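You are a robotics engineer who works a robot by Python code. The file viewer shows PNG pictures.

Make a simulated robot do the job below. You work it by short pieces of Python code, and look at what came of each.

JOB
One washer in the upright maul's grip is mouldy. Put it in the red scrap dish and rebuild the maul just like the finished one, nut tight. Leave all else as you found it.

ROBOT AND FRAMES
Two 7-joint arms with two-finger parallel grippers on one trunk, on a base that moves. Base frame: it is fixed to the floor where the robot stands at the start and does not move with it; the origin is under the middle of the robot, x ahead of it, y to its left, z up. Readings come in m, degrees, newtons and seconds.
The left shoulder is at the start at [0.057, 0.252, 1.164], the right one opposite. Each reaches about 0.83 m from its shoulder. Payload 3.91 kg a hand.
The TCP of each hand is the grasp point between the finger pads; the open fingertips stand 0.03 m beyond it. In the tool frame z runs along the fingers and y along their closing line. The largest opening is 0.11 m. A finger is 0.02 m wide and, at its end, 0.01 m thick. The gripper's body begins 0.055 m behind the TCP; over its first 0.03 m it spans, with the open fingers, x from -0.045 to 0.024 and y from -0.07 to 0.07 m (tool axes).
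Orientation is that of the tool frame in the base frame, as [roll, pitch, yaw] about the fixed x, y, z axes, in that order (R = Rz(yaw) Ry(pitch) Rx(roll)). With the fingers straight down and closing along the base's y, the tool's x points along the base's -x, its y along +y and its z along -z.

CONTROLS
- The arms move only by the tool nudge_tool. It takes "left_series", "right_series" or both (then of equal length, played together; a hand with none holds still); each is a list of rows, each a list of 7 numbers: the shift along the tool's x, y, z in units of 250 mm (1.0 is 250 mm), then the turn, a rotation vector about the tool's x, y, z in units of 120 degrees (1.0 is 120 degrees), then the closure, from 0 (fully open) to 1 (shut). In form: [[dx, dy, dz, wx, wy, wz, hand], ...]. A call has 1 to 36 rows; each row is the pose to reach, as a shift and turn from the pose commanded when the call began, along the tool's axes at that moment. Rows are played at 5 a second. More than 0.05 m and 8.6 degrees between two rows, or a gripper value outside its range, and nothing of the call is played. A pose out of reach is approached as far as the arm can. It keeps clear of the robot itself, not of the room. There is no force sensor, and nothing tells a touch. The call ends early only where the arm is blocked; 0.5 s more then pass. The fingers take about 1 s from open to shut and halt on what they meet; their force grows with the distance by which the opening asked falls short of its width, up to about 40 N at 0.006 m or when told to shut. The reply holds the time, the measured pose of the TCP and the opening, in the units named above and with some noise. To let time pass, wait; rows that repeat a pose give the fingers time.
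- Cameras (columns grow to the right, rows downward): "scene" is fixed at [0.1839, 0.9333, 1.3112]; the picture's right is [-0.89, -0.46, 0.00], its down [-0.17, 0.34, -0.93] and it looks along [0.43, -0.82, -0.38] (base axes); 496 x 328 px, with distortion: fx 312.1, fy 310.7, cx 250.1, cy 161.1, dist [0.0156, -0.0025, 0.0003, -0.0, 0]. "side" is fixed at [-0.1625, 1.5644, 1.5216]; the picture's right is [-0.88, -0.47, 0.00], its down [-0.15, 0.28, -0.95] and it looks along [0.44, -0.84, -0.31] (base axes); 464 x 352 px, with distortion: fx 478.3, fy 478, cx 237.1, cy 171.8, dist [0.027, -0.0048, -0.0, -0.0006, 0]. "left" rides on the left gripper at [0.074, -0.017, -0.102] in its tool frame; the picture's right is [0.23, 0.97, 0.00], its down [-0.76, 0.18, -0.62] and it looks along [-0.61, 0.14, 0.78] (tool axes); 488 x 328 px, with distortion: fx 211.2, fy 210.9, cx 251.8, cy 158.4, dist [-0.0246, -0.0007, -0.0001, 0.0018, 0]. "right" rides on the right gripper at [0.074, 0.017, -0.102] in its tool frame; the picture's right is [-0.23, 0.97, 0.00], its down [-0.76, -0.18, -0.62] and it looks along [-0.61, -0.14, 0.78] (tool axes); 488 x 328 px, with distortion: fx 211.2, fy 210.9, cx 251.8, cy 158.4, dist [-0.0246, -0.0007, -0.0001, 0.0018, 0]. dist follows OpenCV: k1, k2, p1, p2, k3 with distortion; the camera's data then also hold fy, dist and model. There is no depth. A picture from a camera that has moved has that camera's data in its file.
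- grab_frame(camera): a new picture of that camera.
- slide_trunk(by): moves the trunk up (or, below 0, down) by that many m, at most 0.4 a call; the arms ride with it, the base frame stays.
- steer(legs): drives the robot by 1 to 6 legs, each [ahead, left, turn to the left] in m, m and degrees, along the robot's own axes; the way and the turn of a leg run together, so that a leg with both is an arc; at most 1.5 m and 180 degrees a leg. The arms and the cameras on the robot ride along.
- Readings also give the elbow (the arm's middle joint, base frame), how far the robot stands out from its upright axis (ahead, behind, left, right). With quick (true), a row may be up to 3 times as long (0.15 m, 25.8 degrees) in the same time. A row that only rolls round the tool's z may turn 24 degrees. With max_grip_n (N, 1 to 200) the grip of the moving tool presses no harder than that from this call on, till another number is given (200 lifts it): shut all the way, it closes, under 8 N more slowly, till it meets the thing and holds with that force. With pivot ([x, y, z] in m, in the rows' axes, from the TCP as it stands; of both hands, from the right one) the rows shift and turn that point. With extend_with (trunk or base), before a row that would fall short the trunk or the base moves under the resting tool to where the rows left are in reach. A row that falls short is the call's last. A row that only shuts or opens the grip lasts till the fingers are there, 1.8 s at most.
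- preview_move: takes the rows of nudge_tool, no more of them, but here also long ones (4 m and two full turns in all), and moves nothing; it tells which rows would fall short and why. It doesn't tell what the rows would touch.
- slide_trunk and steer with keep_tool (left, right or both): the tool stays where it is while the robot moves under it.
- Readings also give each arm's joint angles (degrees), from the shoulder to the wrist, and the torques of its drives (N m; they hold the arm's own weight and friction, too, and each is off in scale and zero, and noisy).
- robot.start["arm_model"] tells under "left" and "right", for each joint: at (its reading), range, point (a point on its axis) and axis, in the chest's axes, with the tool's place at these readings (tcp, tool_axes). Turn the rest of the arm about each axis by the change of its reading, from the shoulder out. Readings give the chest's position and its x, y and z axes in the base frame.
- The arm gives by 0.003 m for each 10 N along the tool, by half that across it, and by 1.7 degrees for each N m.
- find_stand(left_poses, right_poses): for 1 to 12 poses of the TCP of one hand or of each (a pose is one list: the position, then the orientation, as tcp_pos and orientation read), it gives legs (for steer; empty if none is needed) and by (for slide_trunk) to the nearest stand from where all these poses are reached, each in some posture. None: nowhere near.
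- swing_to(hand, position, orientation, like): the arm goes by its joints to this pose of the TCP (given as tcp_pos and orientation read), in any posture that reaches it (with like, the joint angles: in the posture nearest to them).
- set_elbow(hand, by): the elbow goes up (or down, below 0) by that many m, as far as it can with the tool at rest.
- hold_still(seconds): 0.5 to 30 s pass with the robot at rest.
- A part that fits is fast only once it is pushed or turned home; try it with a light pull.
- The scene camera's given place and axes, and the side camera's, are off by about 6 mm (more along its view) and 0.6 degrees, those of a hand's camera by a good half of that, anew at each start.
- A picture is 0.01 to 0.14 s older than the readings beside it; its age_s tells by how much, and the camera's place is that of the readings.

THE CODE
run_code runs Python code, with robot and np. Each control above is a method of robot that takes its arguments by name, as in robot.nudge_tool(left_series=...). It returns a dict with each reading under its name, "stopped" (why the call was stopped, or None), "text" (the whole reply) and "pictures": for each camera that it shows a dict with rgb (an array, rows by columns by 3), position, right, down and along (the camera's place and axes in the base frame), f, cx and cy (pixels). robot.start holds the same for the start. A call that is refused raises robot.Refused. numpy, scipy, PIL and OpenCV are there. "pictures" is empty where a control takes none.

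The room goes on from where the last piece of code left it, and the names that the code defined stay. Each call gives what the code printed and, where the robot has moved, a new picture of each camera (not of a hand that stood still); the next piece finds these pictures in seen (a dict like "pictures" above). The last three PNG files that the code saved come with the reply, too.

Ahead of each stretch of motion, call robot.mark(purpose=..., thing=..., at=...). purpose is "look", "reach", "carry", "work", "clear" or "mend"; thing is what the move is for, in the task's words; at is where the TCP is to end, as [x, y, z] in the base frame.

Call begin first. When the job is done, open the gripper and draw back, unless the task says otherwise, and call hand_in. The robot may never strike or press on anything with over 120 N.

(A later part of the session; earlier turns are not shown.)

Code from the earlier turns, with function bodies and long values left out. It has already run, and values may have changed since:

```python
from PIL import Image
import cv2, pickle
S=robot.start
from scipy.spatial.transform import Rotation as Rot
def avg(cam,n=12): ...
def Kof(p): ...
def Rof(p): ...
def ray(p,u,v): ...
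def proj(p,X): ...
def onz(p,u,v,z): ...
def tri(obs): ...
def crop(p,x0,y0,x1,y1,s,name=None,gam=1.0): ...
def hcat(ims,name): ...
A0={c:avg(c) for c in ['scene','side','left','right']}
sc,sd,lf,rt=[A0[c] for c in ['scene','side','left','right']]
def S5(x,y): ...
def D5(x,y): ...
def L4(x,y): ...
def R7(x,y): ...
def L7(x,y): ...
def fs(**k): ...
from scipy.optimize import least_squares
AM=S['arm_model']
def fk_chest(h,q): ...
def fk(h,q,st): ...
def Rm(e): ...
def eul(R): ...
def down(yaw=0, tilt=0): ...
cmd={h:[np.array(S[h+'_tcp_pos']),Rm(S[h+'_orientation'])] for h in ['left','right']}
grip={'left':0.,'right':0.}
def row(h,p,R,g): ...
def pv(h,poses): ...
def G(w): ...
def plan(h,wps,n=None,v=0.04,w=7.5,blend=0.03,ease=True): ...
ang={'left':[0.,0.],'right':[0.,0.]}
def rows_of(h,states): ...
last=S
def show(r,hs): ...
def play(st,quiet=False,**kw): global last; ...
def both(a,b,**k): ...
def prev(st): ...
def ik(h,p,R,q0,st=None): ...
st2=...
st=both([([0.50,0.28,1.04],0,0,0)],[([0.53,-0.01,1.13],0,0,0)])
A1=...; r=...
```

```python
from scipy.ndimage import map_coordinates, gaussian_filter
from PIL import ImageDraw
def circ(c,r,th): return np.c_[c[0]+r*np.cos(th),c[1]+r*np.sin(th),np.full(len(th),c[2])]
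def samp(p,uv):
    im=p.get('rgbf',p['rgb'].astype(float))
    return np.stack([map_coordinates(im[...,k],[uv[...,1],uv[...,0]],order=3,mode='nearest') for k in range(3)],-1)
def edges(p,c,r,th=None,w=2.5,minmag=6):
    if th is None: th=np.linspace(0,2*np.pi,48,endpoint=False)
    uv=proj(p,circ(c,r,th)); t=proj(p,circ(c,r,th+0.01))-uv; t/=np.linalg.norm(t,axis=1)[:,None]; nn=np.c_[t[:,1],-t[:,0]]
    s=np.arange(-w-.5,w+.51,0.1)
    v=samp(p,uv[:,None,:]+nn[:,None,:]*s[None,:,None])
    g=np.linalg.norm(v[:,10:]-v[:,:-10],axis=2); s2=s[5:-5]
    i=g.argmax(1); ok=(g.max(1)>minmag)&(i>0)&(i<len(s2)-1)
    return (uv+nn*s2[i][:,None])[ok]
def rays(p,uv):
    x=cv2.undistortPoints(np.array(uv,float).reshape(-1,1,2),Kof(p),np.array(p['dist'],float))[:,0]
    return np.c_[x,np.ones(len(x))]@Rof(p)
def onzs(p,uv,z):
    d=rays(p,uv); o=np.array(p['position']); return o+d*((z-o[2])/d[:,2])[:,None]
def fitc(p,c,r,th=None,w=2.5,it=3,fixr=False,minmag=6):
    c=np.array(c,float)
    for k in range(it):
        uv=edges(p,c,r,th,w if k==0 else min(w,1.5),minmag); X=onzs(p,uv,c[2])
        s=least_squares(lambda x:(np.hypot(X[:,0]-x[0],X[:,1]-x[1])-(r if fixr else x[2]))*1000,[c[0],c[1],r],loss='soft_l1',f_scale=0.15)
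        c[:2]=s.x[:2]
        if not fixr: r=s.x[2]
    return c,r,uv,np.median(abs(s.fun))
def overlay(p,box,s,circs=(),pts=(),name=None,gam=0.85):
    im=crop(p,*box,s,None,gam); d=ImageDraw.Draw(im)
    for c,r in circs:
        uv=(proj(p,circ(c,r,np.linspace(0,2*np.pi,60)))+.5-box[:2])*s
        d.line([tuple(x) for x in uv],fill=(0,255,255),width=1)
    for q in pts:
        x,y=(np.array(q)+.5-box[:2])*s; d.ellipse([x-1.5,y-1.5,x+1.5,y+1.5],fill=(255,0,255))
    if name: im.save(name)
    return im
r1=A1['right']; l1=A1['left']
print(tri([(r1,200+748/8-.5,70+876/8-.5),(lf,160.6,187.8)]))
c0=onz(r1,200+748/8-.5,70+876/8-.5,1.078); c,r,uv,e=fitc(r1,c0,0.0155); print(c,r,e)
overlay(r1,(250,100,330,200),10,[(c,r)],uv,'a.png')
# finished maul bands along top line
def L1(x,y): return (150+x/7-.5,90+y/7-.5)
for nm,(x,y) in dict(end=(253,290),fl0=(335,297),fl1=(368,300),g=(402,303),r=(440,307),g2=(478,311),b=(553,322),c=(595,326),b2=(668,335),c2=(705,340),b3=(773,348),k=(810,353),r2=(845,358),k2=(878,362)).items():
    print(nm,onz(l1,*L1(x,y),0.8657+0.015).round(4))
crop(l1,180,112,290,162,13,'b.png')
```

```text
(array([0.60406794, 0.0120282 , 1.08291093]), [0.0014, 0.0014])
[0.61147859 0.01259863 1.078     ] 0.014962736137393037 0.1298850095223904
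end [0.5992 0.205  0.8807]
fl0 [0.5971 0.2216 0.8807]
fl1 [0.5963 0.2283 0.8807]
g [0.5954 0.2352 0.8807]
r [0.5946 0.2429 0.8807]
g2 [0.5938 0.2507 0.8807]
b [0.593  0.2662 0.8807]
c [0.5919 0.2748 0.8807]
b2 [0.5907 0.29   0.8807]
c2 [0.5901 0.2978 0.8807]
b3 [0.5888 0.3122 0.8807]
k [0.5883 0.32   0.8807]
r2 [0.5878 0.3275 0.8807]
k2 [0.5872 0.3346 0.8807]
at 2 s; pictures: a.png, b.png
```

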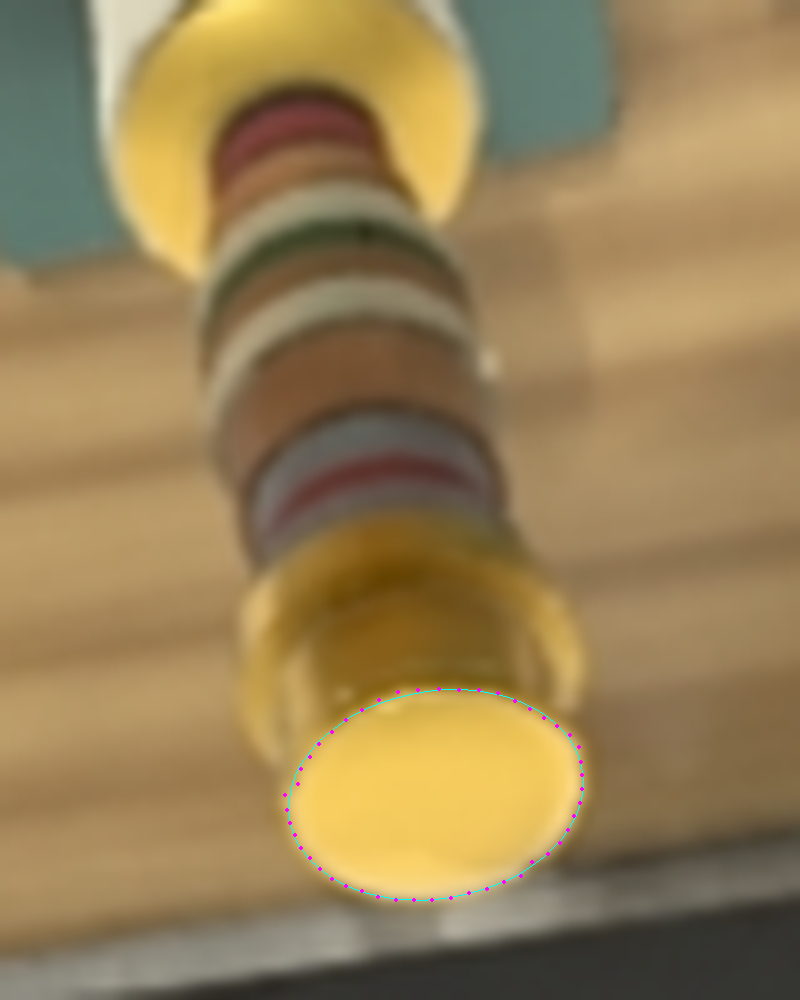

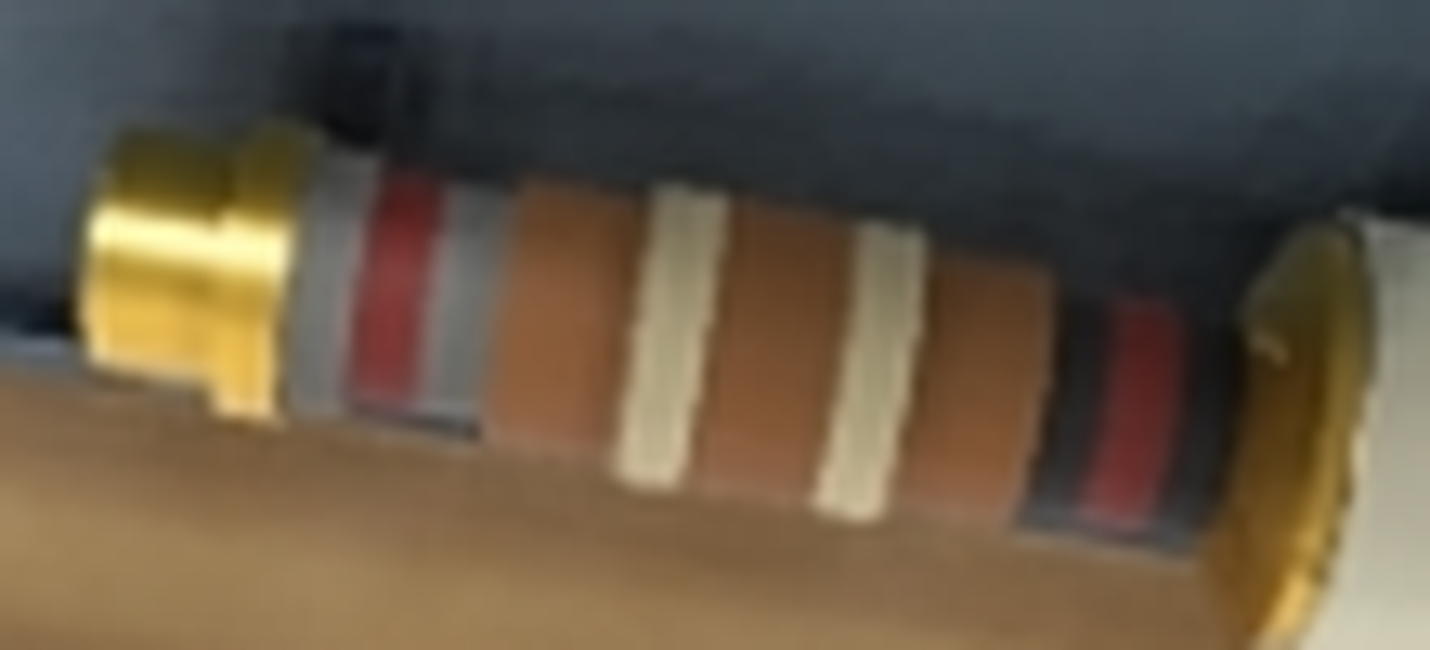

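```python
robot.mark(purpose='reach',thing='nut of the upright maul',at=[0.610,0.012,1.128])
st={'right':plan('right',[([0.610,0.012,1.128],-150,0,G(0.08))],w=8.3)}
print(len(st['right'])); r=prev(st)
if 'every row' in r['text']:
    r=play(st)
    A2={c:avg(c) for c in ['scene','side','right']}
    crop(A2['right'],180,40,320,200,7,'a.png',0.8)
```

```text
21
every row is in reach
right pos [0.6098, 0.0119, 1.1283] err mm [-0.2 -0.1  0.3] rot err [0.2 0.2 0.2] open 0.0801 q [134.5, -10.7, -108.4, 30.7, -60.7, 96.7, 9.7]
t 7.3 stopped None chest [0.0376, -0.0006, 1.1735] base [-0.0014, -0.0, 0.1]
at 7 s; pictures: scene, right, side, a.png
```

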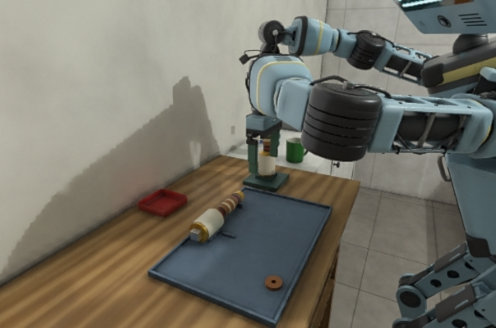

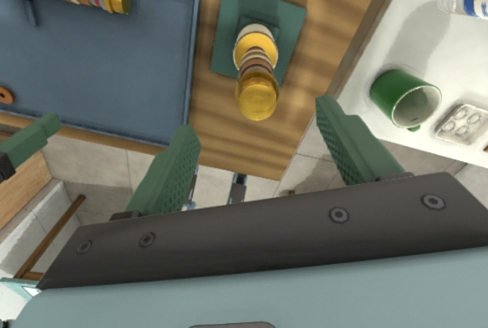

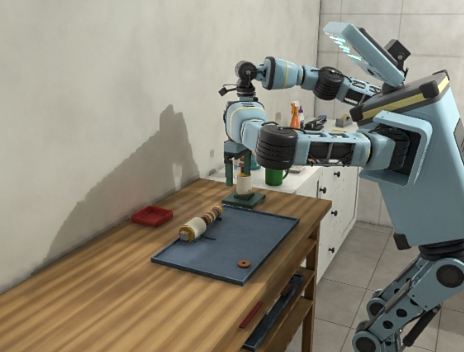

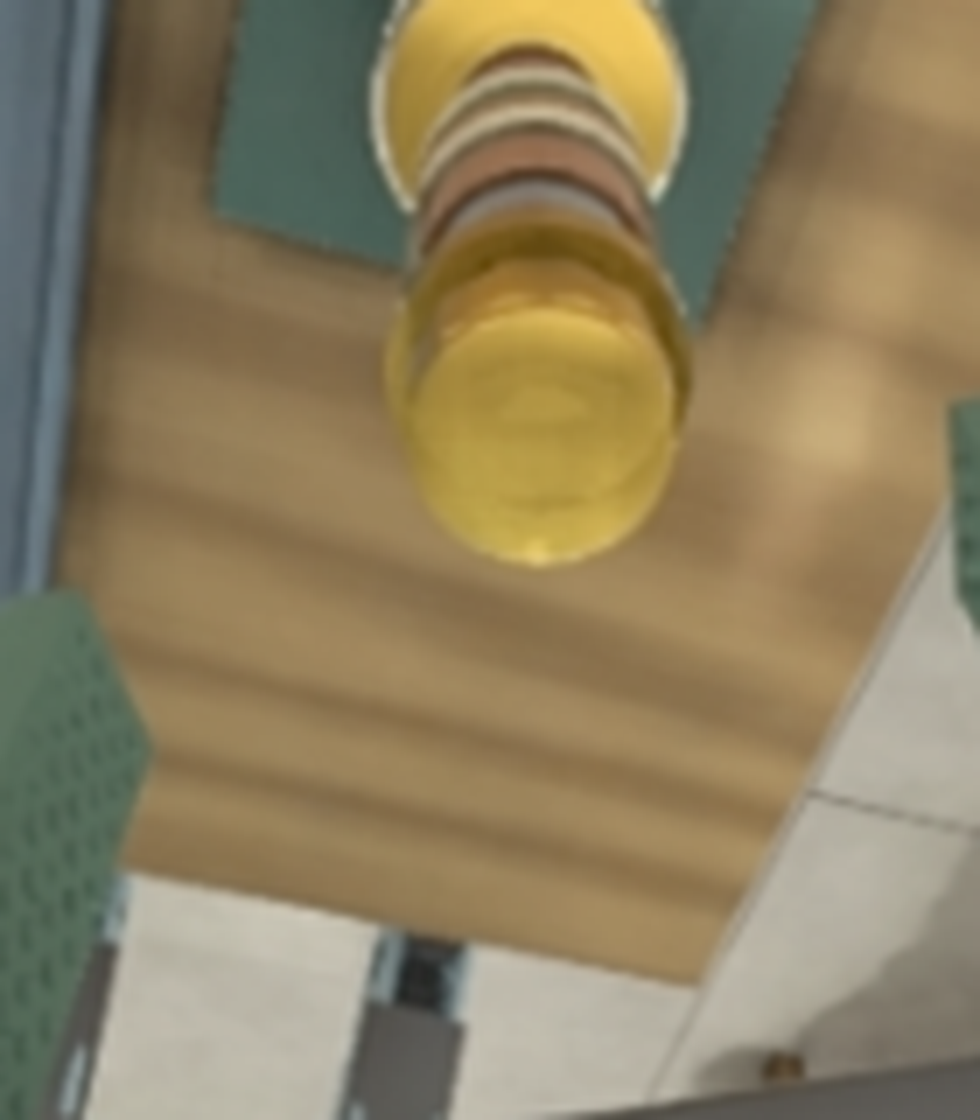

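```python
r2=A2['right']
c2,rr2,uv,e=fitc(r2,onz(r2,180+542/7-.5,40+435/7-.5,1.078),0.015); print(c2,rr2,e)
u1=proj(r1,c)[0];u2=proj(r2,c2)[0]
print(u1,u2,tri([(r1,*u1),(r2,*u2)]))
def nomcam(h):
    p=dict(A0[h]); s=-1 if h=='left' else 1
    R=Rm(S[h+'_orientation']); t=np.array(S[h+'_tcp_pos'])
    print(h,R.T@(p['position']-t),(Rof(p)@R).round(4))
    al=np.array([-0.074,-0.017*s,0.095]);
    return R.T@(p['position']-t),Rof(p)@R
for h in ['left','right']: nomcam(h)
def toolcam(h,p):
    s=-1 if h=='left' else 1
    q=dict(p); q['position']=np.array([0.074,0.017*s,-0.102])
    al=np.array([-0.6081,-0.1416*s,0.7811]);al/=np.linalg.norm(al); ri=np.array([-0.2266*s,0.974,0]); ri-=al*(ri@al); ri/=np.linalg.norm(ri)
    q['along']=al;q['right']=ri;q['down']=np.cross(al,ri); return q
def fingov(q,op,box,s):
    im=crop(q,*box,s,None,0.7); d=ImageDraw.Draw(im)
    for sg in [-1,1]:
        y0=sg*op/2;y1=sg*(op/2+0.01)
        for L in [[[0.01,y0,0],[0.01,y0,0.03],[-0.01,y0,0.03],[-0.01,y0,0]],[[0.01,y0,0.03],[0.01,y1,0.03],[0.01,y1,0.0]]]:
            uv=(proj(q,np.array(L))+.5-box[:2])*s; d.line([tuple(x) for x in uv],fill=(255,0,255))
    return im
q=toolcam('right',r2)
hcat([fingov(q,0.08,(150,110,215,185),10),fingov(q,0.08,(300,85,365,160),10)],'a.png')
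q=toolcam('right',r1)
hcat([fingov(q,0.11,(130,115,195,190),10),fingov(q,0.11,(325,80,390,155),10)],'b.png')
q=toolcam('left',l1)
hcat([fingov(q,0.11,(120,85,185,160),10),fingov(q,0.11,(310,120,375,195),10)],'c.png')
```

```text
[0.62090879 0.01095304 1.078     ] 0.014533722012419946 0.09829004434235791
[293.03506344 179.44520553] [256.9812462  102.96978716] (array([0.6181344 , 0.01144078, 1.07174425]), [0.0015, 0.0015])
left [ 0.07364377 -0.01968269 -0.10150354] [[ 2.287e-01  9.735e-01 -9.000e-04]
 [-7.611e-01  1.782e-01 -6.237e-01]
 [-6.070e-01  1.432e-01  7.817e-01]]
right [ 0.0741  0.0156 -0.1024] [[-2.264e-01  9.741e-01  3.000e-04]
 [-7.609e-01 -1.767e-01 -6.244e-01]
 [-6.081e-01 -1.416e-01  7.811e-01]]
at 7 s; pictures: a.png, b.png, c.png
```

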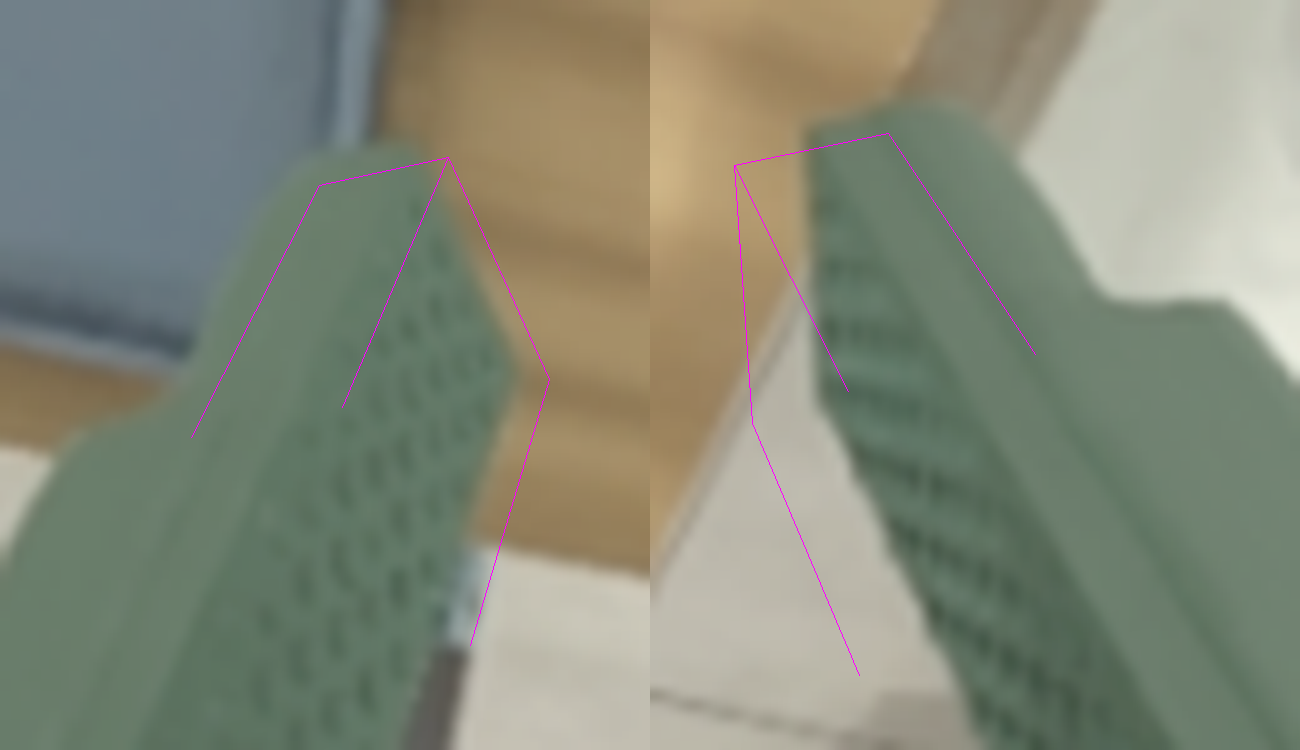

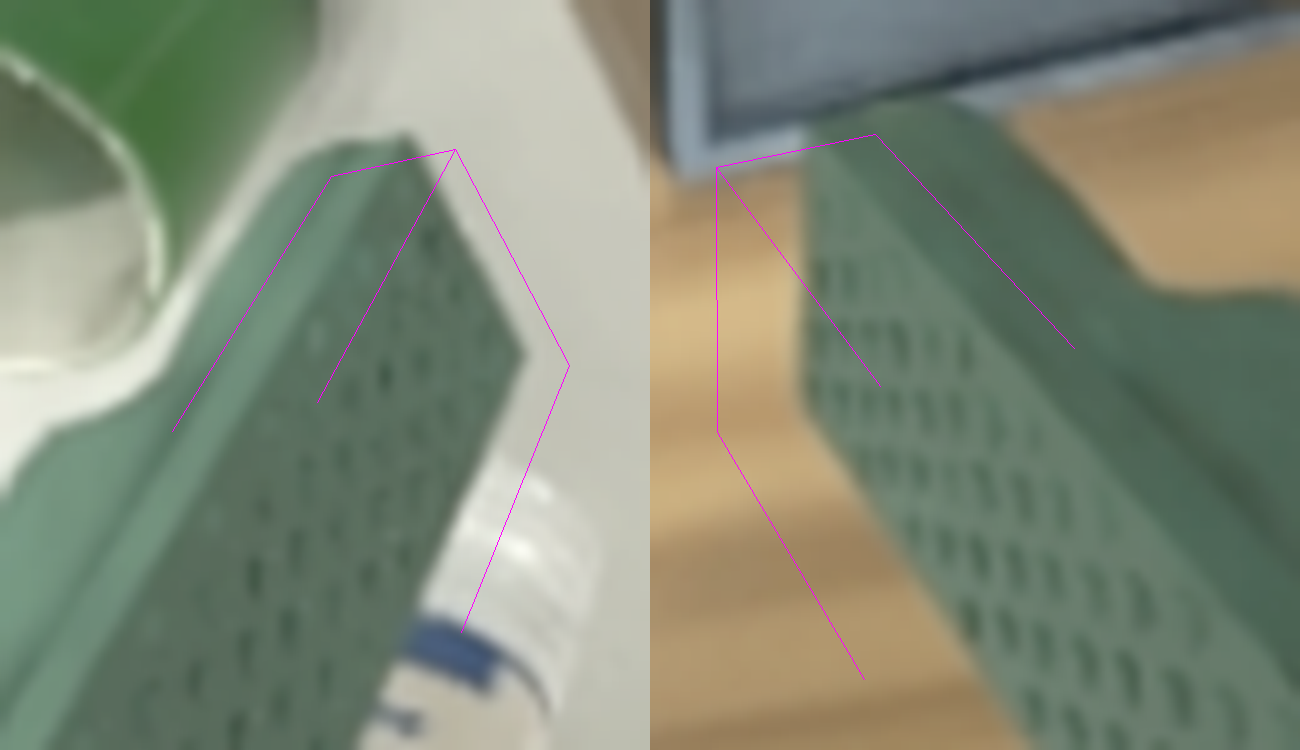

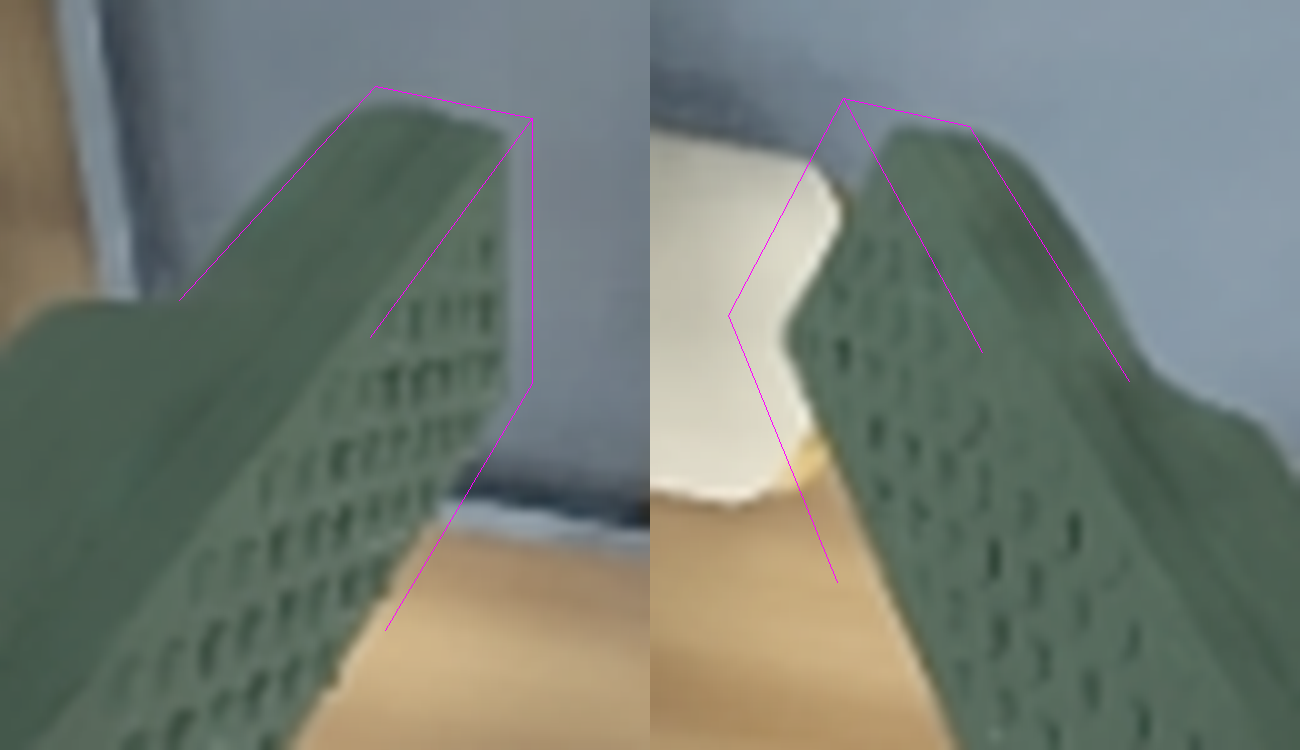

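```python
ps=[robot.grab_frame(camera='right') for i in range(8)]
print(ps[0].keys()); print(np.std([p['pictures']['right']['position'] for p in ps],0),np.std([p['pictures']['right']['along'] for p in ps],0))
W={'st_nl':[0.5443,0.0743,0.843],'st_nr':[0.5502,-0.0547,0.843],'st_fl':[0.6727,0.0776,0.843],'st_fr':[0.679,-0.051,0.843],'tr_nl':[0.3372,0.5581,0.84],'tr_nr':[0.3516,0.1025,0.84],'tr_fr':[0.6468,0.1125,0.84],'tr_fl':[0.633,0.568,0.84],'spare':[0.3821,0.468,0.8398]}
def tiles(p,keys,hw=10,s=12,gam=0.7):
    ims=[];info=[]
    for k in keys:
        u,v=proj(p,np.array(W[k]))[0].round().astype(int)
        H,Wd=p['rgb'].shape[:2]
        x0=int(np.clip(u-hw,0,Wd-2*hw));y0=int(np.clip(v-hw,0,H-2*hw))
        ims.append(crop(p,x0,y0,x0+2*hw,y0+2*hw,s,None,gam)); info.append((k,x0,y0))
    return ims,info
def grid(rowsl,name,t=240):
    o=Image.new('RGB',(t*max(len(r) for r in rowsl),t*len(rowsl)))
    for j,rw in enumerate(rowsl):
        for i,im in enumerate(rw): o.paste(im,(i*t,j*t))
    o.save(name)
views={'r0':rt,'r1':r1,'r2':r2,'l0':lf,'l1':l1,'sc':sc,'sd':sd}
sel={'r0':['st_nl','st_nr','st_fr','tr_fr'],'r1':['st_nl','st_nr','st_fr','st_fl','tr_fr'],'r2':['st_nl','st_nr','tr_nr','spare'],'l0':['st_nl','st_fl','tr_nl','tr_nr','tr_fr','spare'],'l1':['st_nl','st_nr','tr_fl','spare'],'sc':['st_nr','st_fl','tr_nl','tr_nr','tr_fl','spare'],'sd':['st_nr','st_fl','tr_nl','tr_nr','tr_fl','spare']}
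TI={};RW={}
for v,ks in sel.items(): RW[v],TI[v]=tiles(views[v],ks)
grid([RW[v] for v in ['r0','r1','r2']],'a.png');grid([RW[v] for v in ['l0','l1','sc','sd']],'b.png')
print(TI)
```

```text
dict_keys(['stopped', 'text', 'taken', 'pictures'])
[0.0000000e+00 6.9388939e-18 0.0000000e+00] [0.00000000e+00 2.77555756e-17 0.00000000e+00]
{'r0': [('st_nl', 352, 65), ('st_nr', 299, 79), ('st_fr', 303, 121), ('tr_fr', 362, 99)], 'r1': [('st_nl', 294, 37), ('st_nr', 221, 58), ('st_fr', 240, 119), ('st_fl', 301, 104), ('tr_fr', 318, 88)], 'r2': [('st_nl', 198, 67), ('st_nr', 267, 84), ('tr_nr', 172, 144), ('spare', 0, 90)], 'l0': [('st_nl', 203, 103), ('st_fl', 199, 140), ('tr_nl', 406, 70), ('tr_nr', 226, 29), ('tr_fr', 212, 135), ('spare', 364, 79)], 'l1': [('st_nl', 87, 54), ('st_nr', 0, 38), ('tr_fl', 372, 162), ('spare', 423, 0)], 'sc': [('st_nr', 275, 162), ('st_fl', 229, 169), ('tr_nl', 261, 308), ('tr_nr', 318, 194), ('tr_fl', 132, 261), ('spare', 259, 270)], 'sd': [('st_nr', 259, 185), ('st_fl', 216, 191), ('tr_nl', 238, 272), ('tr_nr', 292, 210), ('tr_fl', 146, 249), ('spare', 238, 254)]}
at 7 s; pictures: a.png, b.png
```

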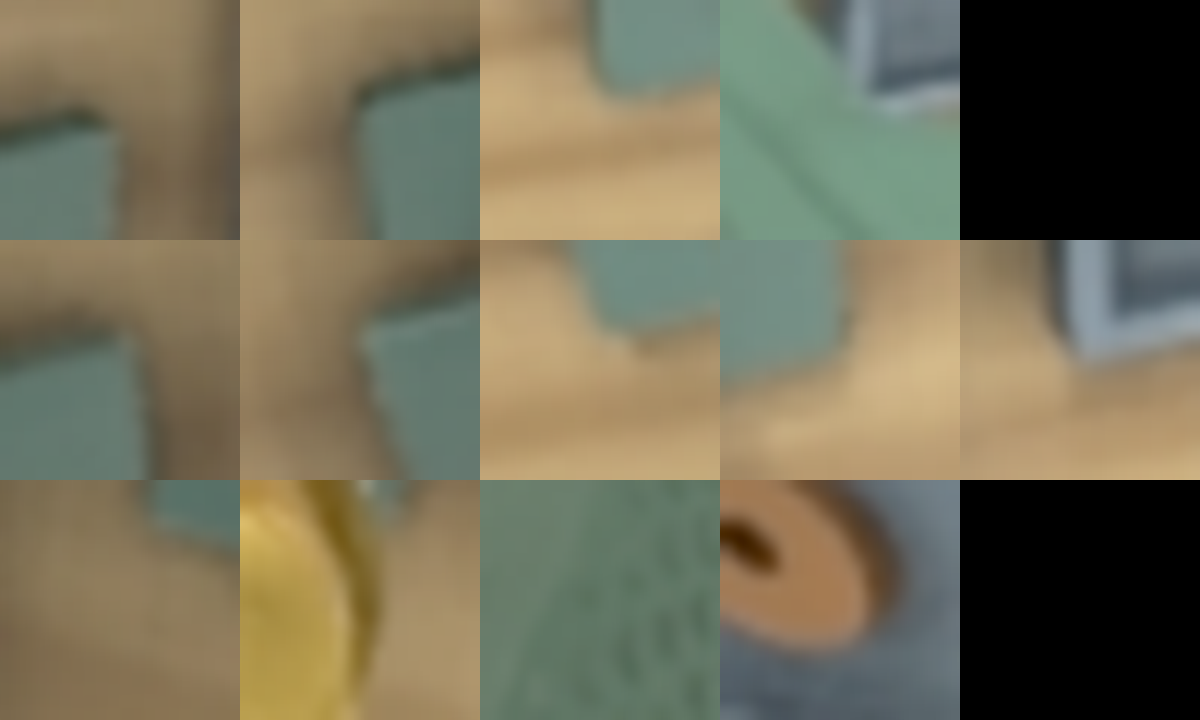

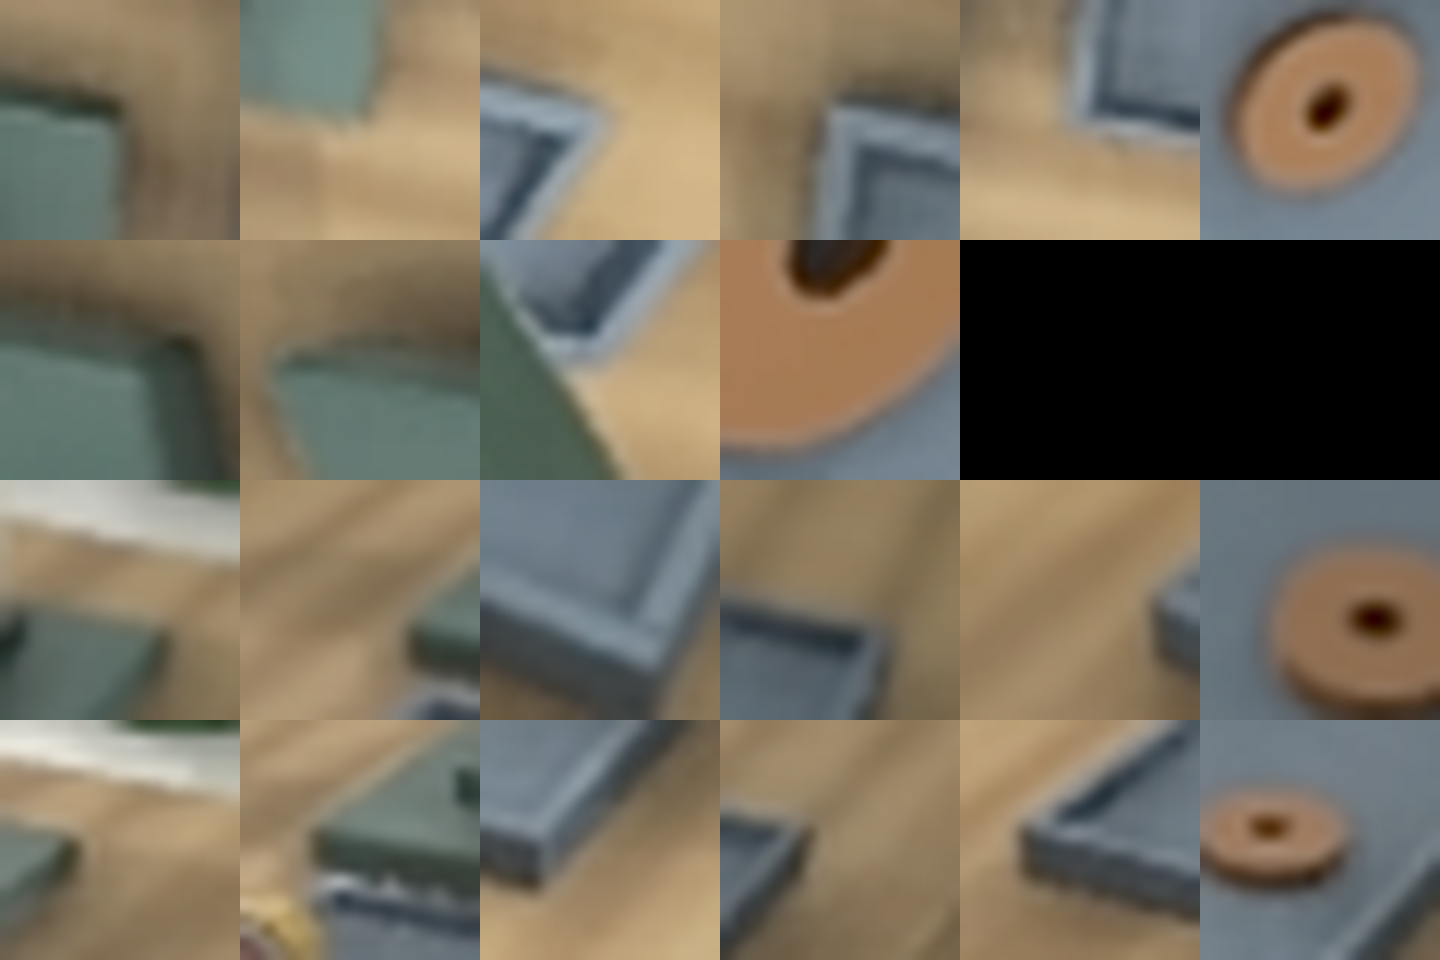

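```python
picks={'r0':[(120,130),(358,108),(603,105),(838,118)],
'r1':[(132,338),(362,325),(608,347),(850,357),(1070,365)],
'r2':[(148,526),(398,528),None,(748,548)],
'l0':[(122,120),(366,124),(612,113),(832,107),(1070,128),(1327,107)],
'l1':[(145,372),(272,366),(592,372),(838,247)],
'sc':[(172,630),(405,630),(660,675),(892,628),(1148,597),(1375,619)],
'sd':[(82,840),(310,833),(543,848),(814,823),(1020,826),(1269,827)]}
OBS=[]
for v,pl in picks.items():
    for (k,x0,y0),q in zip(TI[v],pl):
        if q: OBS.append((v,k,x0+(q[0]%240)/12-.5,y0+(q[1]%240)/12-.5,0.4))
OBS+=[('r1','nut',*u1,0.15),('r2','nut',*u2,0.15),('l0','nut',160.6,187.8,0.5),('sc','nut',267.7,112.8,0.5),('sd','nut',244.1,136.8,0.5)]
W['nut']=[0.615,0.012,1.075]
camof={'r0':'right','r1':'right','r2':'right','l0':'left','l1':'left','sc':'scene','sd':'side'}
FO=[('right',0.11,-1,1,170.5,127.5),('right',0.11,-1,-1,182.3,150.0),('right',0.11,1,1,340.0,91.7),('right',0.11,1,-1,339.5,119.5),
('right',0.08,-1,1,191.3,123.5),('right',0.08,-1,-1,201.5,146.3),('right',0.08,1,1,314.7,97.0),('right',0.08,1,-1,316.3,124.0),
('left',0.11,-1,1,170.3,97.5),('left',0.11,-1,-1,170.3,125.0),('left',0.11,1,1,334.0,131.7),('left',0.11,1,-1,322.5,153.5)]
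CN=['left','right','scene','side']
def corr(p,x):
    q=dict(p); R=Rof(p); U,_,Vt=np.linalg.svd(R); R=U@Vt
    q['position']=np.array(p['position'])+R.T@x[:3]; R2=Rot.from_rotvec(x[3:6]).as_matrix()@R
    q['right'],q['down'],q['along']=R2; return q
TC={h:toolcam(h,A0[h]) for h in ['left','right']}
def BA():
    keys=sorted({o[1] for o in OBS})
    def un(x): return {c:x[6*i:6*i+6] for i,c in enumerate(CN)},x[24:27],{k:x[27+3*i:30+3*i] for i,k in enumerate(keys)}
    def f(x):
        cs,fg,P=un(x); res=[]
        V={v:corr(views[v],cs[camof[v]]) for v in {o[0] for o in OBS}}
        for v,k,u,w,s in OBS: res+=list((proj(V[v],P[k])[0]-[u,w])/s)
        T={h:corr(TC[h],cs[h]) for h in TC}
        for h,op,sy,sx,u,w in FO: res+=list((proj(T[h],np.array([sx*(0.01+fg[0]),sy*(op/2+fg[1]),0.03+fg[2]]))[0]-[u,w])/0.4)
        for c in CN:
            k=1 if c in('scene','side') else 0.55
            res+=list(cs[c][:3]/(np.array([0.006,0.006,0.01])*k))+list(cs[c][3:]/np.radians(0.6*k))
        res+=list(fg/np.array([0.001,0.0015,0.002]))
        return np.array(res)
    x0=np.r_[np.zeros(27),np.concatenate([W[k] for k in keys])]
    s=least_squares(f,x0,loss='soft_l1',f_scale=2,x_scale=0.001)
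    cs,fg,P=un(s.x); sdv=np.sqrt(np.diag(np.linalg.inv(s.jac.T@s.jac))); cs_,fg_,P_=un(sdv)
    for c in CN: print(c,(cs[c][:3]*1000).round(1),np.degrees(cs[c][3:]).round(2),'+-',(cs_[c][:3]*1000).round(1),np.degrees(cs_[c][3:]).round(2))
    print('finger',(fg*1000).round(2),(fg_*1000).round(2))
    for k in keys: print(k,P[k].round(4),(P_[k]*1000).round(1)); W[k]=P[k]
    r=s.fun[:2*len(OBS)].reshape(-1,2)
    print('rms',np.sqrt((r**2).mean()),[(o[0],o[1],x.round(1)) for o,x in zip(OBS,r) if np.abs(x).max()>2]); print('fing',s.fun[2*len(OBS):2*len(OBS)+2*len(FO)].round(1))
    return cs,fg
CAL,FG=BA()
a=robot.grab_frame(camera='right')['pictures']['right']['rgb'].astype(float);b=robot.grab_frame(camera='right')['pictures']['right']['rgb'].astype(float);print(np.std(a-b))
def tcp_of(p,h):
    Rc=Rof(p);U,_,Vt=np.linalg.svd(Rc);Rc=U@Vt; R=Rc.T@Rof(TC[h]); return np.array(p['position'])-R@TC[h]['position'],R
for v in ['r0','r1','r2','l0','l1']: t,R=tcp_of(views[v],camof[v]); print(v,t.round(4),eul(R).round(2))
```

```text
left [-1.4 -1.8  4.5] [ 0.15 -0.05 -0.1 ] +- [0.3 1.1 1.6] [0.1  0.09 0.1 ]
right [-0.8  0.7  8.7] [0.12 0.   0.16] +- [0.2 1.1 1.6] [0.11 0.06 0.07]
scene [ -6.2   0.2 -11. ] [-0.04  0.55  0.18] +- [3.  3.5 3.6] [0.21 0.17 0.23]
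side [ 8.   1.1 -1.8] [ 0.34 -0.1  -0.06] +- [4.7 4.7 6.5] [0.16 0.16 0.23]
finger [-0.28  0.67 -1.45] [0.11 0.31 1.77]
nut [0.6154 0.0103 1.0738] [0.2 0.1 1.8]
spare [0.3832 0.4685 0.8321] [0.7 1.3 2.1]
st_fl [0.6789 0.0768 0.8323] [1.1 0.8 2.5]
st_fr [ 0.6873 -0.0533  0.8261] [2.7 0.8 4.9]
st_nl [0.5488 0.0729 0.8332] [0.4 0.4 2.1]
st_nr [ 0.5545 -0.0581  0.8298] [0.5 0.5 2.2]
tr_fl [0.64   0.5694 0.8335] [1.2 1.6 2.3]
tr_fr [0.6543 0.1092 0.8288] [2.  1.1 4. ]
tr_nl [0.3378 0.5616 0.8314] [1.1 1.8 2.3]
tr_nr [0.3532 0.0994 0.8318] [1.  1.1 2.5]
rms 0.8145775601805161 [('r0', 'st_nl', array([ 0.8, -2.7])), ('r1', 'st_nr', array([-0.1,  4. ])), ('l0', 'nut', array([1. , 3.6]))]
fing [-0.1  0.3  0.5  0.   0.1 -0.  -0.6  0.4 -0.9 -0.8  0.3 -0.1  0.4 -0.2
 -0.3  0.3 -0.3  0.6  0.2 -1.6  0.5  0.7 -0.5 -0. ]
3.6479657864973043
r0 [ 0.3973 -0.1711  1.2763] [-179.99   -0.   -179.98]
r1 [ 0.5283 -0.011   1.1314] [-1.7999e+02 -1.4000e-01  1.7999e+02]
r2 [0.6112 0.0117 1.127 ] [-1.7986e+02  1.0000e-02  3.0090e+01]
l0 [0.3383 0.1365 1.2696] [-1.7983e+02 -1.6000e-01 -1.7999e+02]
l1 [0.4991 0.2788 1.0387] [-179.93   -0.2  -179.98]
at 7 s; pictures: none, as the robot has not moved
```

```python
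def cal(p,h): return corr(p,CAL[h])
def look(*cams,n=10): return {c:avg(c,n) for c in cams}
for p in [r1,r2]:
    q=cal(p,'right'); print(fitc(q,W['nut'],0.015)[:2])
AX=np.array([0.6154,0.0103])
robot.mark(purpose='reach',thing='nut of the upright maul',at=[*AX,1.091])
st={'right':plan('right',[([*AX,1.115],-235,0,G(0.062)),([*AX,1.091],-290,0,G(0.046))],w=8.3,blend=0.01)}
print(len(st['right'])); r=prev(st)
if 'every row' in r['text']:
    r=play(st)
    A3=look('scene','side','right')
    r3=A3['right']; q=cal(r3,'right'); print(tcp_of(r3,'right')[0])
    c3,rr,uv,e=fitc(q,W['nut'],0.015,w=3); print(c3,rr,e)
    overlay(q,(190,70,320,200),7,[(c3,rr)],uv,'a.png')
```

```text
(array([0.61545096, 0.01030988, 1.07380043]), np.float64(0.014806940502972508))
(array([0.6154155 , 0.01036237, 1.07380043]), np.float64(0.014347815515480982))
19
every row is in reach
right pos [0.6146, 0.0103, 1.092] err mm [-0.8  0.   1. ] rot err [-0.1 -0.1 -0.2] open 0.0461 q [134.8, -10.6, -120.6, 34.7, -50.5, 89.1, 149.5]
t 12.0 stopped None chest [0.0383, -0.001, 1.1737] base [-0.0014, -0.0, 0.1]
[0.61433782 0.01083583 1.09301718]
[0.61339268 0.01113148 1.07380043] 0.014779760191305044 0.12473788615005241
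at 12 s; pictures: scene, right, side, a.png
```

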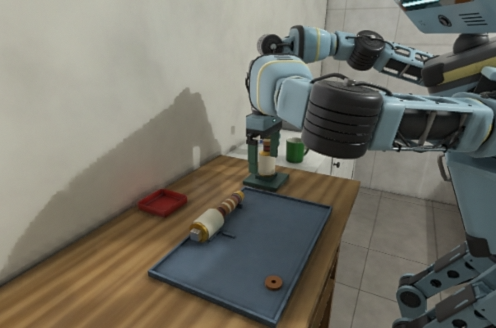

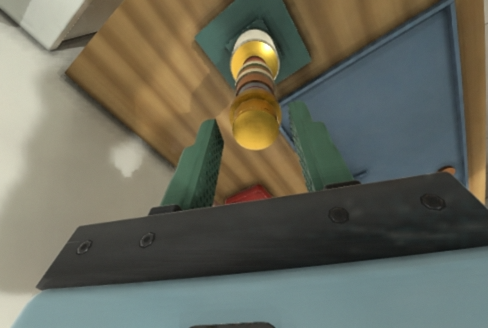

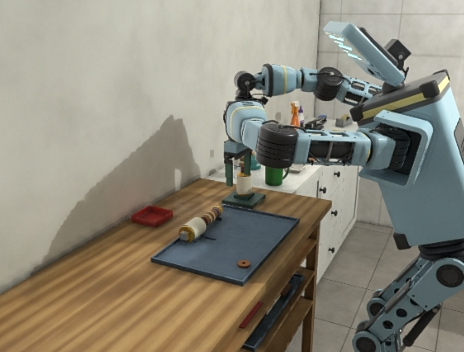

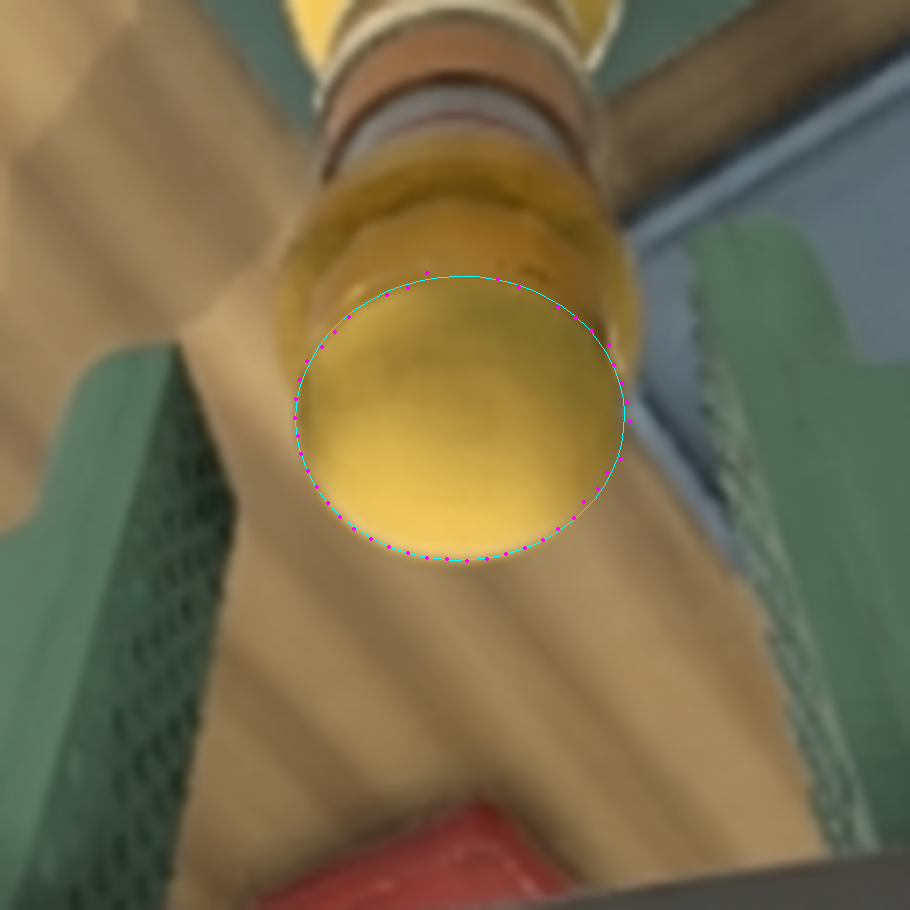

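```python
def withpose(p,h,t,R):
    q=dict(p); q['position']=np.array(t)+R@TC[h]['position']; M=Rof(TC[h])@R.T; q['right'],q['down'],q['along']=M; return q
def fuse(p,h,c,r,wc=1.5):
    t,R=tcp_of(p,h)
    ts=np.array([t,r[h+'_tcp_pos'],c[0]]); w=np.array([1,1,wc]); w=w/w.sum()
    Rs=Rot.from_matrix([R,Rm(r[h+'_orientation']),c[1]]).mean(weights=w).as_matrix()
    return withpose(p,h,w@ts,Rs)
def rd(h,p,o): return {h+'_tcp_pos':p,h+'_orientation':o}
views['r1']=fuse(r1,'right',[np.array([0.53,-0.01,1.13]),down(0)],rd('right',[0.5306,-0.012,1.1309],[180,0,180]))
views['r2']=fuse(r2,'right',[np.array([0.61,0.012,1.128]),down(-150)],rd('right',[0.6098,0.0119,1.1283],eul(Rot.from_rotvec(np.radians([.2,.2,.2])).as_matrix()@down(-150))))
views['r3']=fuse(r3,'right',cmd['right'],last); camof['r3']='right'
views['l1']=fuse(l1,'left',cmd['left'],rd('left',[0.4996,0.2783,1.0387],eul(Rot.from_rotvec(np.radians([-.2,.1,-.1])).as_matrix()@down(0))))
views['l0']=fuse(lf,'left',[np.array(S['left_tcp_pos']),down(0)],S,wc=0.01)
views['r0']=fuse(rt,'right',[np.array(S['right_tcp_pos']),down(0)],S,wc=0.01)
u3=proj(q,c3)[0]
ims,info=tiles(cal(views['r3'],'right'),['st_nl','st_fr','tr_fr','tr_nr']); print(info)
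ims.append(crop(r3,205,108,225,128,12,None,.7));ims.append(crop(r3,279,94,299,114,12,None,.7))
grid([ims],'a.png')
```

```text
[('st_nl', 300, 51), ('st_fr', 180, 29), ('tr_fr', 254, 101), ('tr_nr', 440, 0)]
at 12 s; pictures: a.png
```

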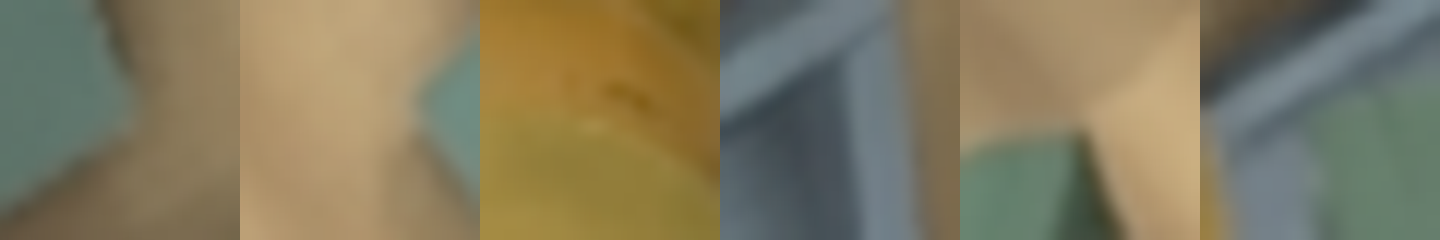

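```python
OBS+=[('r3','nut',*u3,0.25),('r3','st_nl',300+143/12-.5,51+120/12-.5,0.4),('r3','st_fr',180+(410-240)/12-.5,29+105/12-.5,0.4)]
FO+=[('right',0.046,-1,1,205+125/12-.5,108+125/12-.5),('right',0.046,1,1,279+100/12-.5,94+110/12-.5)]
def BA(pn=0.0006,an=0.1):
    keys=sorted({o[1] for o in OBS}); hv=sorted({o[0] for o in OBS if camof[o[0]] in('left','right')}); nk=27+3*len(keys)
    def un(x): return {c:x[6*i:6*i+6] for i,c in enumerate(CN)},x[24:27],{k:x[27+3*i:30+3*i] for i,k in enumerate(keys)},{v:x[nk+6*i:nk+6*i+6] for i,v in enumerate(hv)}
    def f(x):
        cs,fg,P,pe=un(x); res=[]
        V={v:corr(views[v],cs[camof[v]]+pe.get(v,0)) for v in {o[0] for o in OBS}}
        for v,k,u,w,s in OBS: res+=list((proj(V[v],P[k])[0]-[u,w])/s)
        T={h:corr(TC[h],cs[h]) for h in TC}
        for h,op,sy,sx,u,w in FO: res+=list((proj(T[h],np.array([sx*(0.01+fg[0]),sy*(op/2+fg[1]),0.03+fg[2]]))[0]-[u,w])/0.4)
        for c in CN:
            k=1 if c in('scene','side') else 0.55
            res+=list(cs[c][:3]/(np.array([0.006,0.006,0.01])*k))+list(cs[c][3:]/np.radians(0.6*k))
        res+=list(fg/np.array([0.001,0.0015,0.0015]))
        for v in hv: res+=list(pe[v][:3]/pn)+list(pe[v][3:]/np.radians(an))
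        return np.array(res)
    x0=np.r_[np.zeros(27),np.concatenate([W[k] for k in keys]),np.zeros(6*len(hv))]
    s=least_squares(f,x0,loss='soft_l1',f_scale=2,x_scale=0.001)
    cs,fg,P,pe=un(s.x); sdv=np.sqrt(np.diag(np.linalg.inv(s.jac.T@s.jac))); cs_,fg_,P_,_=un(sdv)
    for c in CN: print(c,(cs[c][:3]*1000).round(1),np.degrees(cs[c][3:]).round(2),'+-',(cs_[c][:3]*1000).round(1),np.degrees(cs_[c][3:]).round(2))
    print('finger',(fg*1000).round(2),(fg_*1000).round(2))
    for k in keys: print(k,P[k].round(4),(P_[k]*1000).round(1)); W[k]=P[k]
    for v in hv: print(v,(pe[v][:3]*1000).round(1),np.degrees(pe[v][3:]).round(2))
    r=s.fun[:2*len(OBS)].reshape(-1,2)
    print('rms',np.sqrt((r**2).mean()),[(o[0],o[1],x.round(1)) for o,x in zip(OBS,r) if np.abs(x).max()>2]); print('fing',s.fun[2*len(OBS):2*len(OBS)+2*len(FO)].round(1))
    return cs,fg
CAL,FG=BA()
T=cal(toolcam('right',r3),'right')
for z in [0.016,0.018,0.020]: print(z,fitc(T,onz(T,*u3,z),0.015)[:2])
```

```text
left [-1.  -1.8  5. ] [ 0.03  0.08 -0.13] +- [0.5 1.  1.3] [0.16 0.14 0.11]
right [-0.6  0.6  9.4] [0.02 0.09 0.13] +- [0.3 0.9 1.3] [0.11 0.09 0.08]
scene [-7.3  0.4 -8. ] [-0.08  0.44  0.1 ] +- [3.1 3.5 3.9] [0.21 0.18 0.24]
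side [6.  1.1 2.6] [ 0.33 -0.19 -0.14] +- [4.6 4.7 7. ] [0.16 0.15 0.24]
finger [-0.29  0.6  -0.91] [0.1  0.26 1.42]
nut [0.6141 0.0102 1.0737] [0.5 0.4 1.6]
spare [0.3842 0.4679 0.833 ] [1.  1.5 2. ]
st_fl [0.678  0.0763 0.8332] [1.2 0.9 2.4]
st_fr [ 0.6809 -0.0524  0.8342] [1.7 0.8 4. ]
st_nl [0.5483 0.073  0.8342] [0.6 0.6 2. ]
st_nr [ 0.5534 -0.0575  0.831 ] [0.7 0.7 2.2]
tr_fl [0.6403 0.5675 0.8342] [1.5 1.9 2.2]
tr_fr [0.6525 0.1085 0.8312] [2.2 1.3 4.2]
tr_nl [0.3389 0.5606 0.8321] [1.3 2.  2.2]
tr_nr [0.3533 0.0999 0.8326] [1.1 1.2 2.5]
l0 [ 0.1  0.4 -0. ] [ 0.05 -0.01  0.05]
l1 [-0.1 -0.3 -0.1] [-0.03  0.01 -0.03]
r0 [ 0.3 -0.1 -0.1] [-0.02 -0.09 -0.01]
r1 [-0.2 -0.6  0.2] [-0.06 -0.    0.01]
r2 [ 0.2  0.1 -0. ] [ 0.04  0.03 -0.05]
r3 [-0.4  0.4  0. ] [0.03 0.07 0.05]
rms 0.6400772570936619 [('r1', 'st_nr', array([-0.3,  2.7])), ('l0', 'nut', array([0.5, 2.4]))]
fing [-0.1  0.4  0.5  0.2  0.  -0.3 -0.5  0.3 -0.9 -0.7  0.3  0.1  0.2 -0.4
 -0.4  0.2 -0.2  0.8  0.3 -1.5  0.4  0.4 -0.5 -0.1  0.3  0.2  0.6  0. ]
0.016 (array([0.00207614, 0.00146219, 0.016     ]), np.float64(0.01419763078883675))
0.018 (array([0.00088955, 0.00123713, 0.018     ]), np.float64(0.014458264838987534))
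0.02 (array([-0.00029878,  0.00098676,  0.02      ]), np.float64(0.01471142893883332))
at 12 s; pictures: none, as the robot has not moved
```

```python
AX=np.array([0.6142,0.0102])
def st1(p,yaw,g,tilt=0): return np.array([*p,yaw,tilt,g],float)
robot.mark(purpose='reach',thing='nut of the upright maul',at=[*AX,1.0905])
play({'right':np.array([st1([*AX,1.0905],-290,G(0.036)),st1([*AX,1.0905],-290,1.0)])})
B0=look('right','scene','side')
robot.mark(purpose='work',thing='nut: unscrew',at=[*AX,1.0905])
play({'right':plan('right',[([*AX,1.0907],-245,0,1.0)],w=7)})
print(last['right_joint torques'])
B1=look('right','scene','side')
hcat([crop(B0['right'],170,0,340,200,4),crop(B1['right'],170,0,340,200,4)],'a.png')
hcat([crop(b['scene'],235,135,300,200,8) for b in [B0,B1]],'b.png')
```

```text
right pos [0.6142, 0.0106, 1.091] err mm [0.  0.4 0.5] rot err [-0.  -0.1 -0.2] open 0.0276 q [135.0, -10.2, -120.6, 35.9, -50.6, 88.6, 150.0]
t 12.7 stopped None chest [0.0382, -0.0011, 1.1737] base [-0.0014, -0.0, 0.1]
right pos [0.6138, 0.0107, 1.0913] err mm [-0.4  0.5  0.6] rot err [ 0.1 -0.3 -0.1] open 0.0275 q [133.8, -8.7, -115.5, 37.3, -55.6, 89.4, 106.5]
t 15.2 stopped None chest [0.0383, -0.001, 1.1737] base [-0.0014, -0.0, 0.1]
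[29.6, 3.41, 5.27, -4.93, 0.17, 0.59, -0.24]
at 15 s; pictures: scene, right, side, a.png, b.png
```

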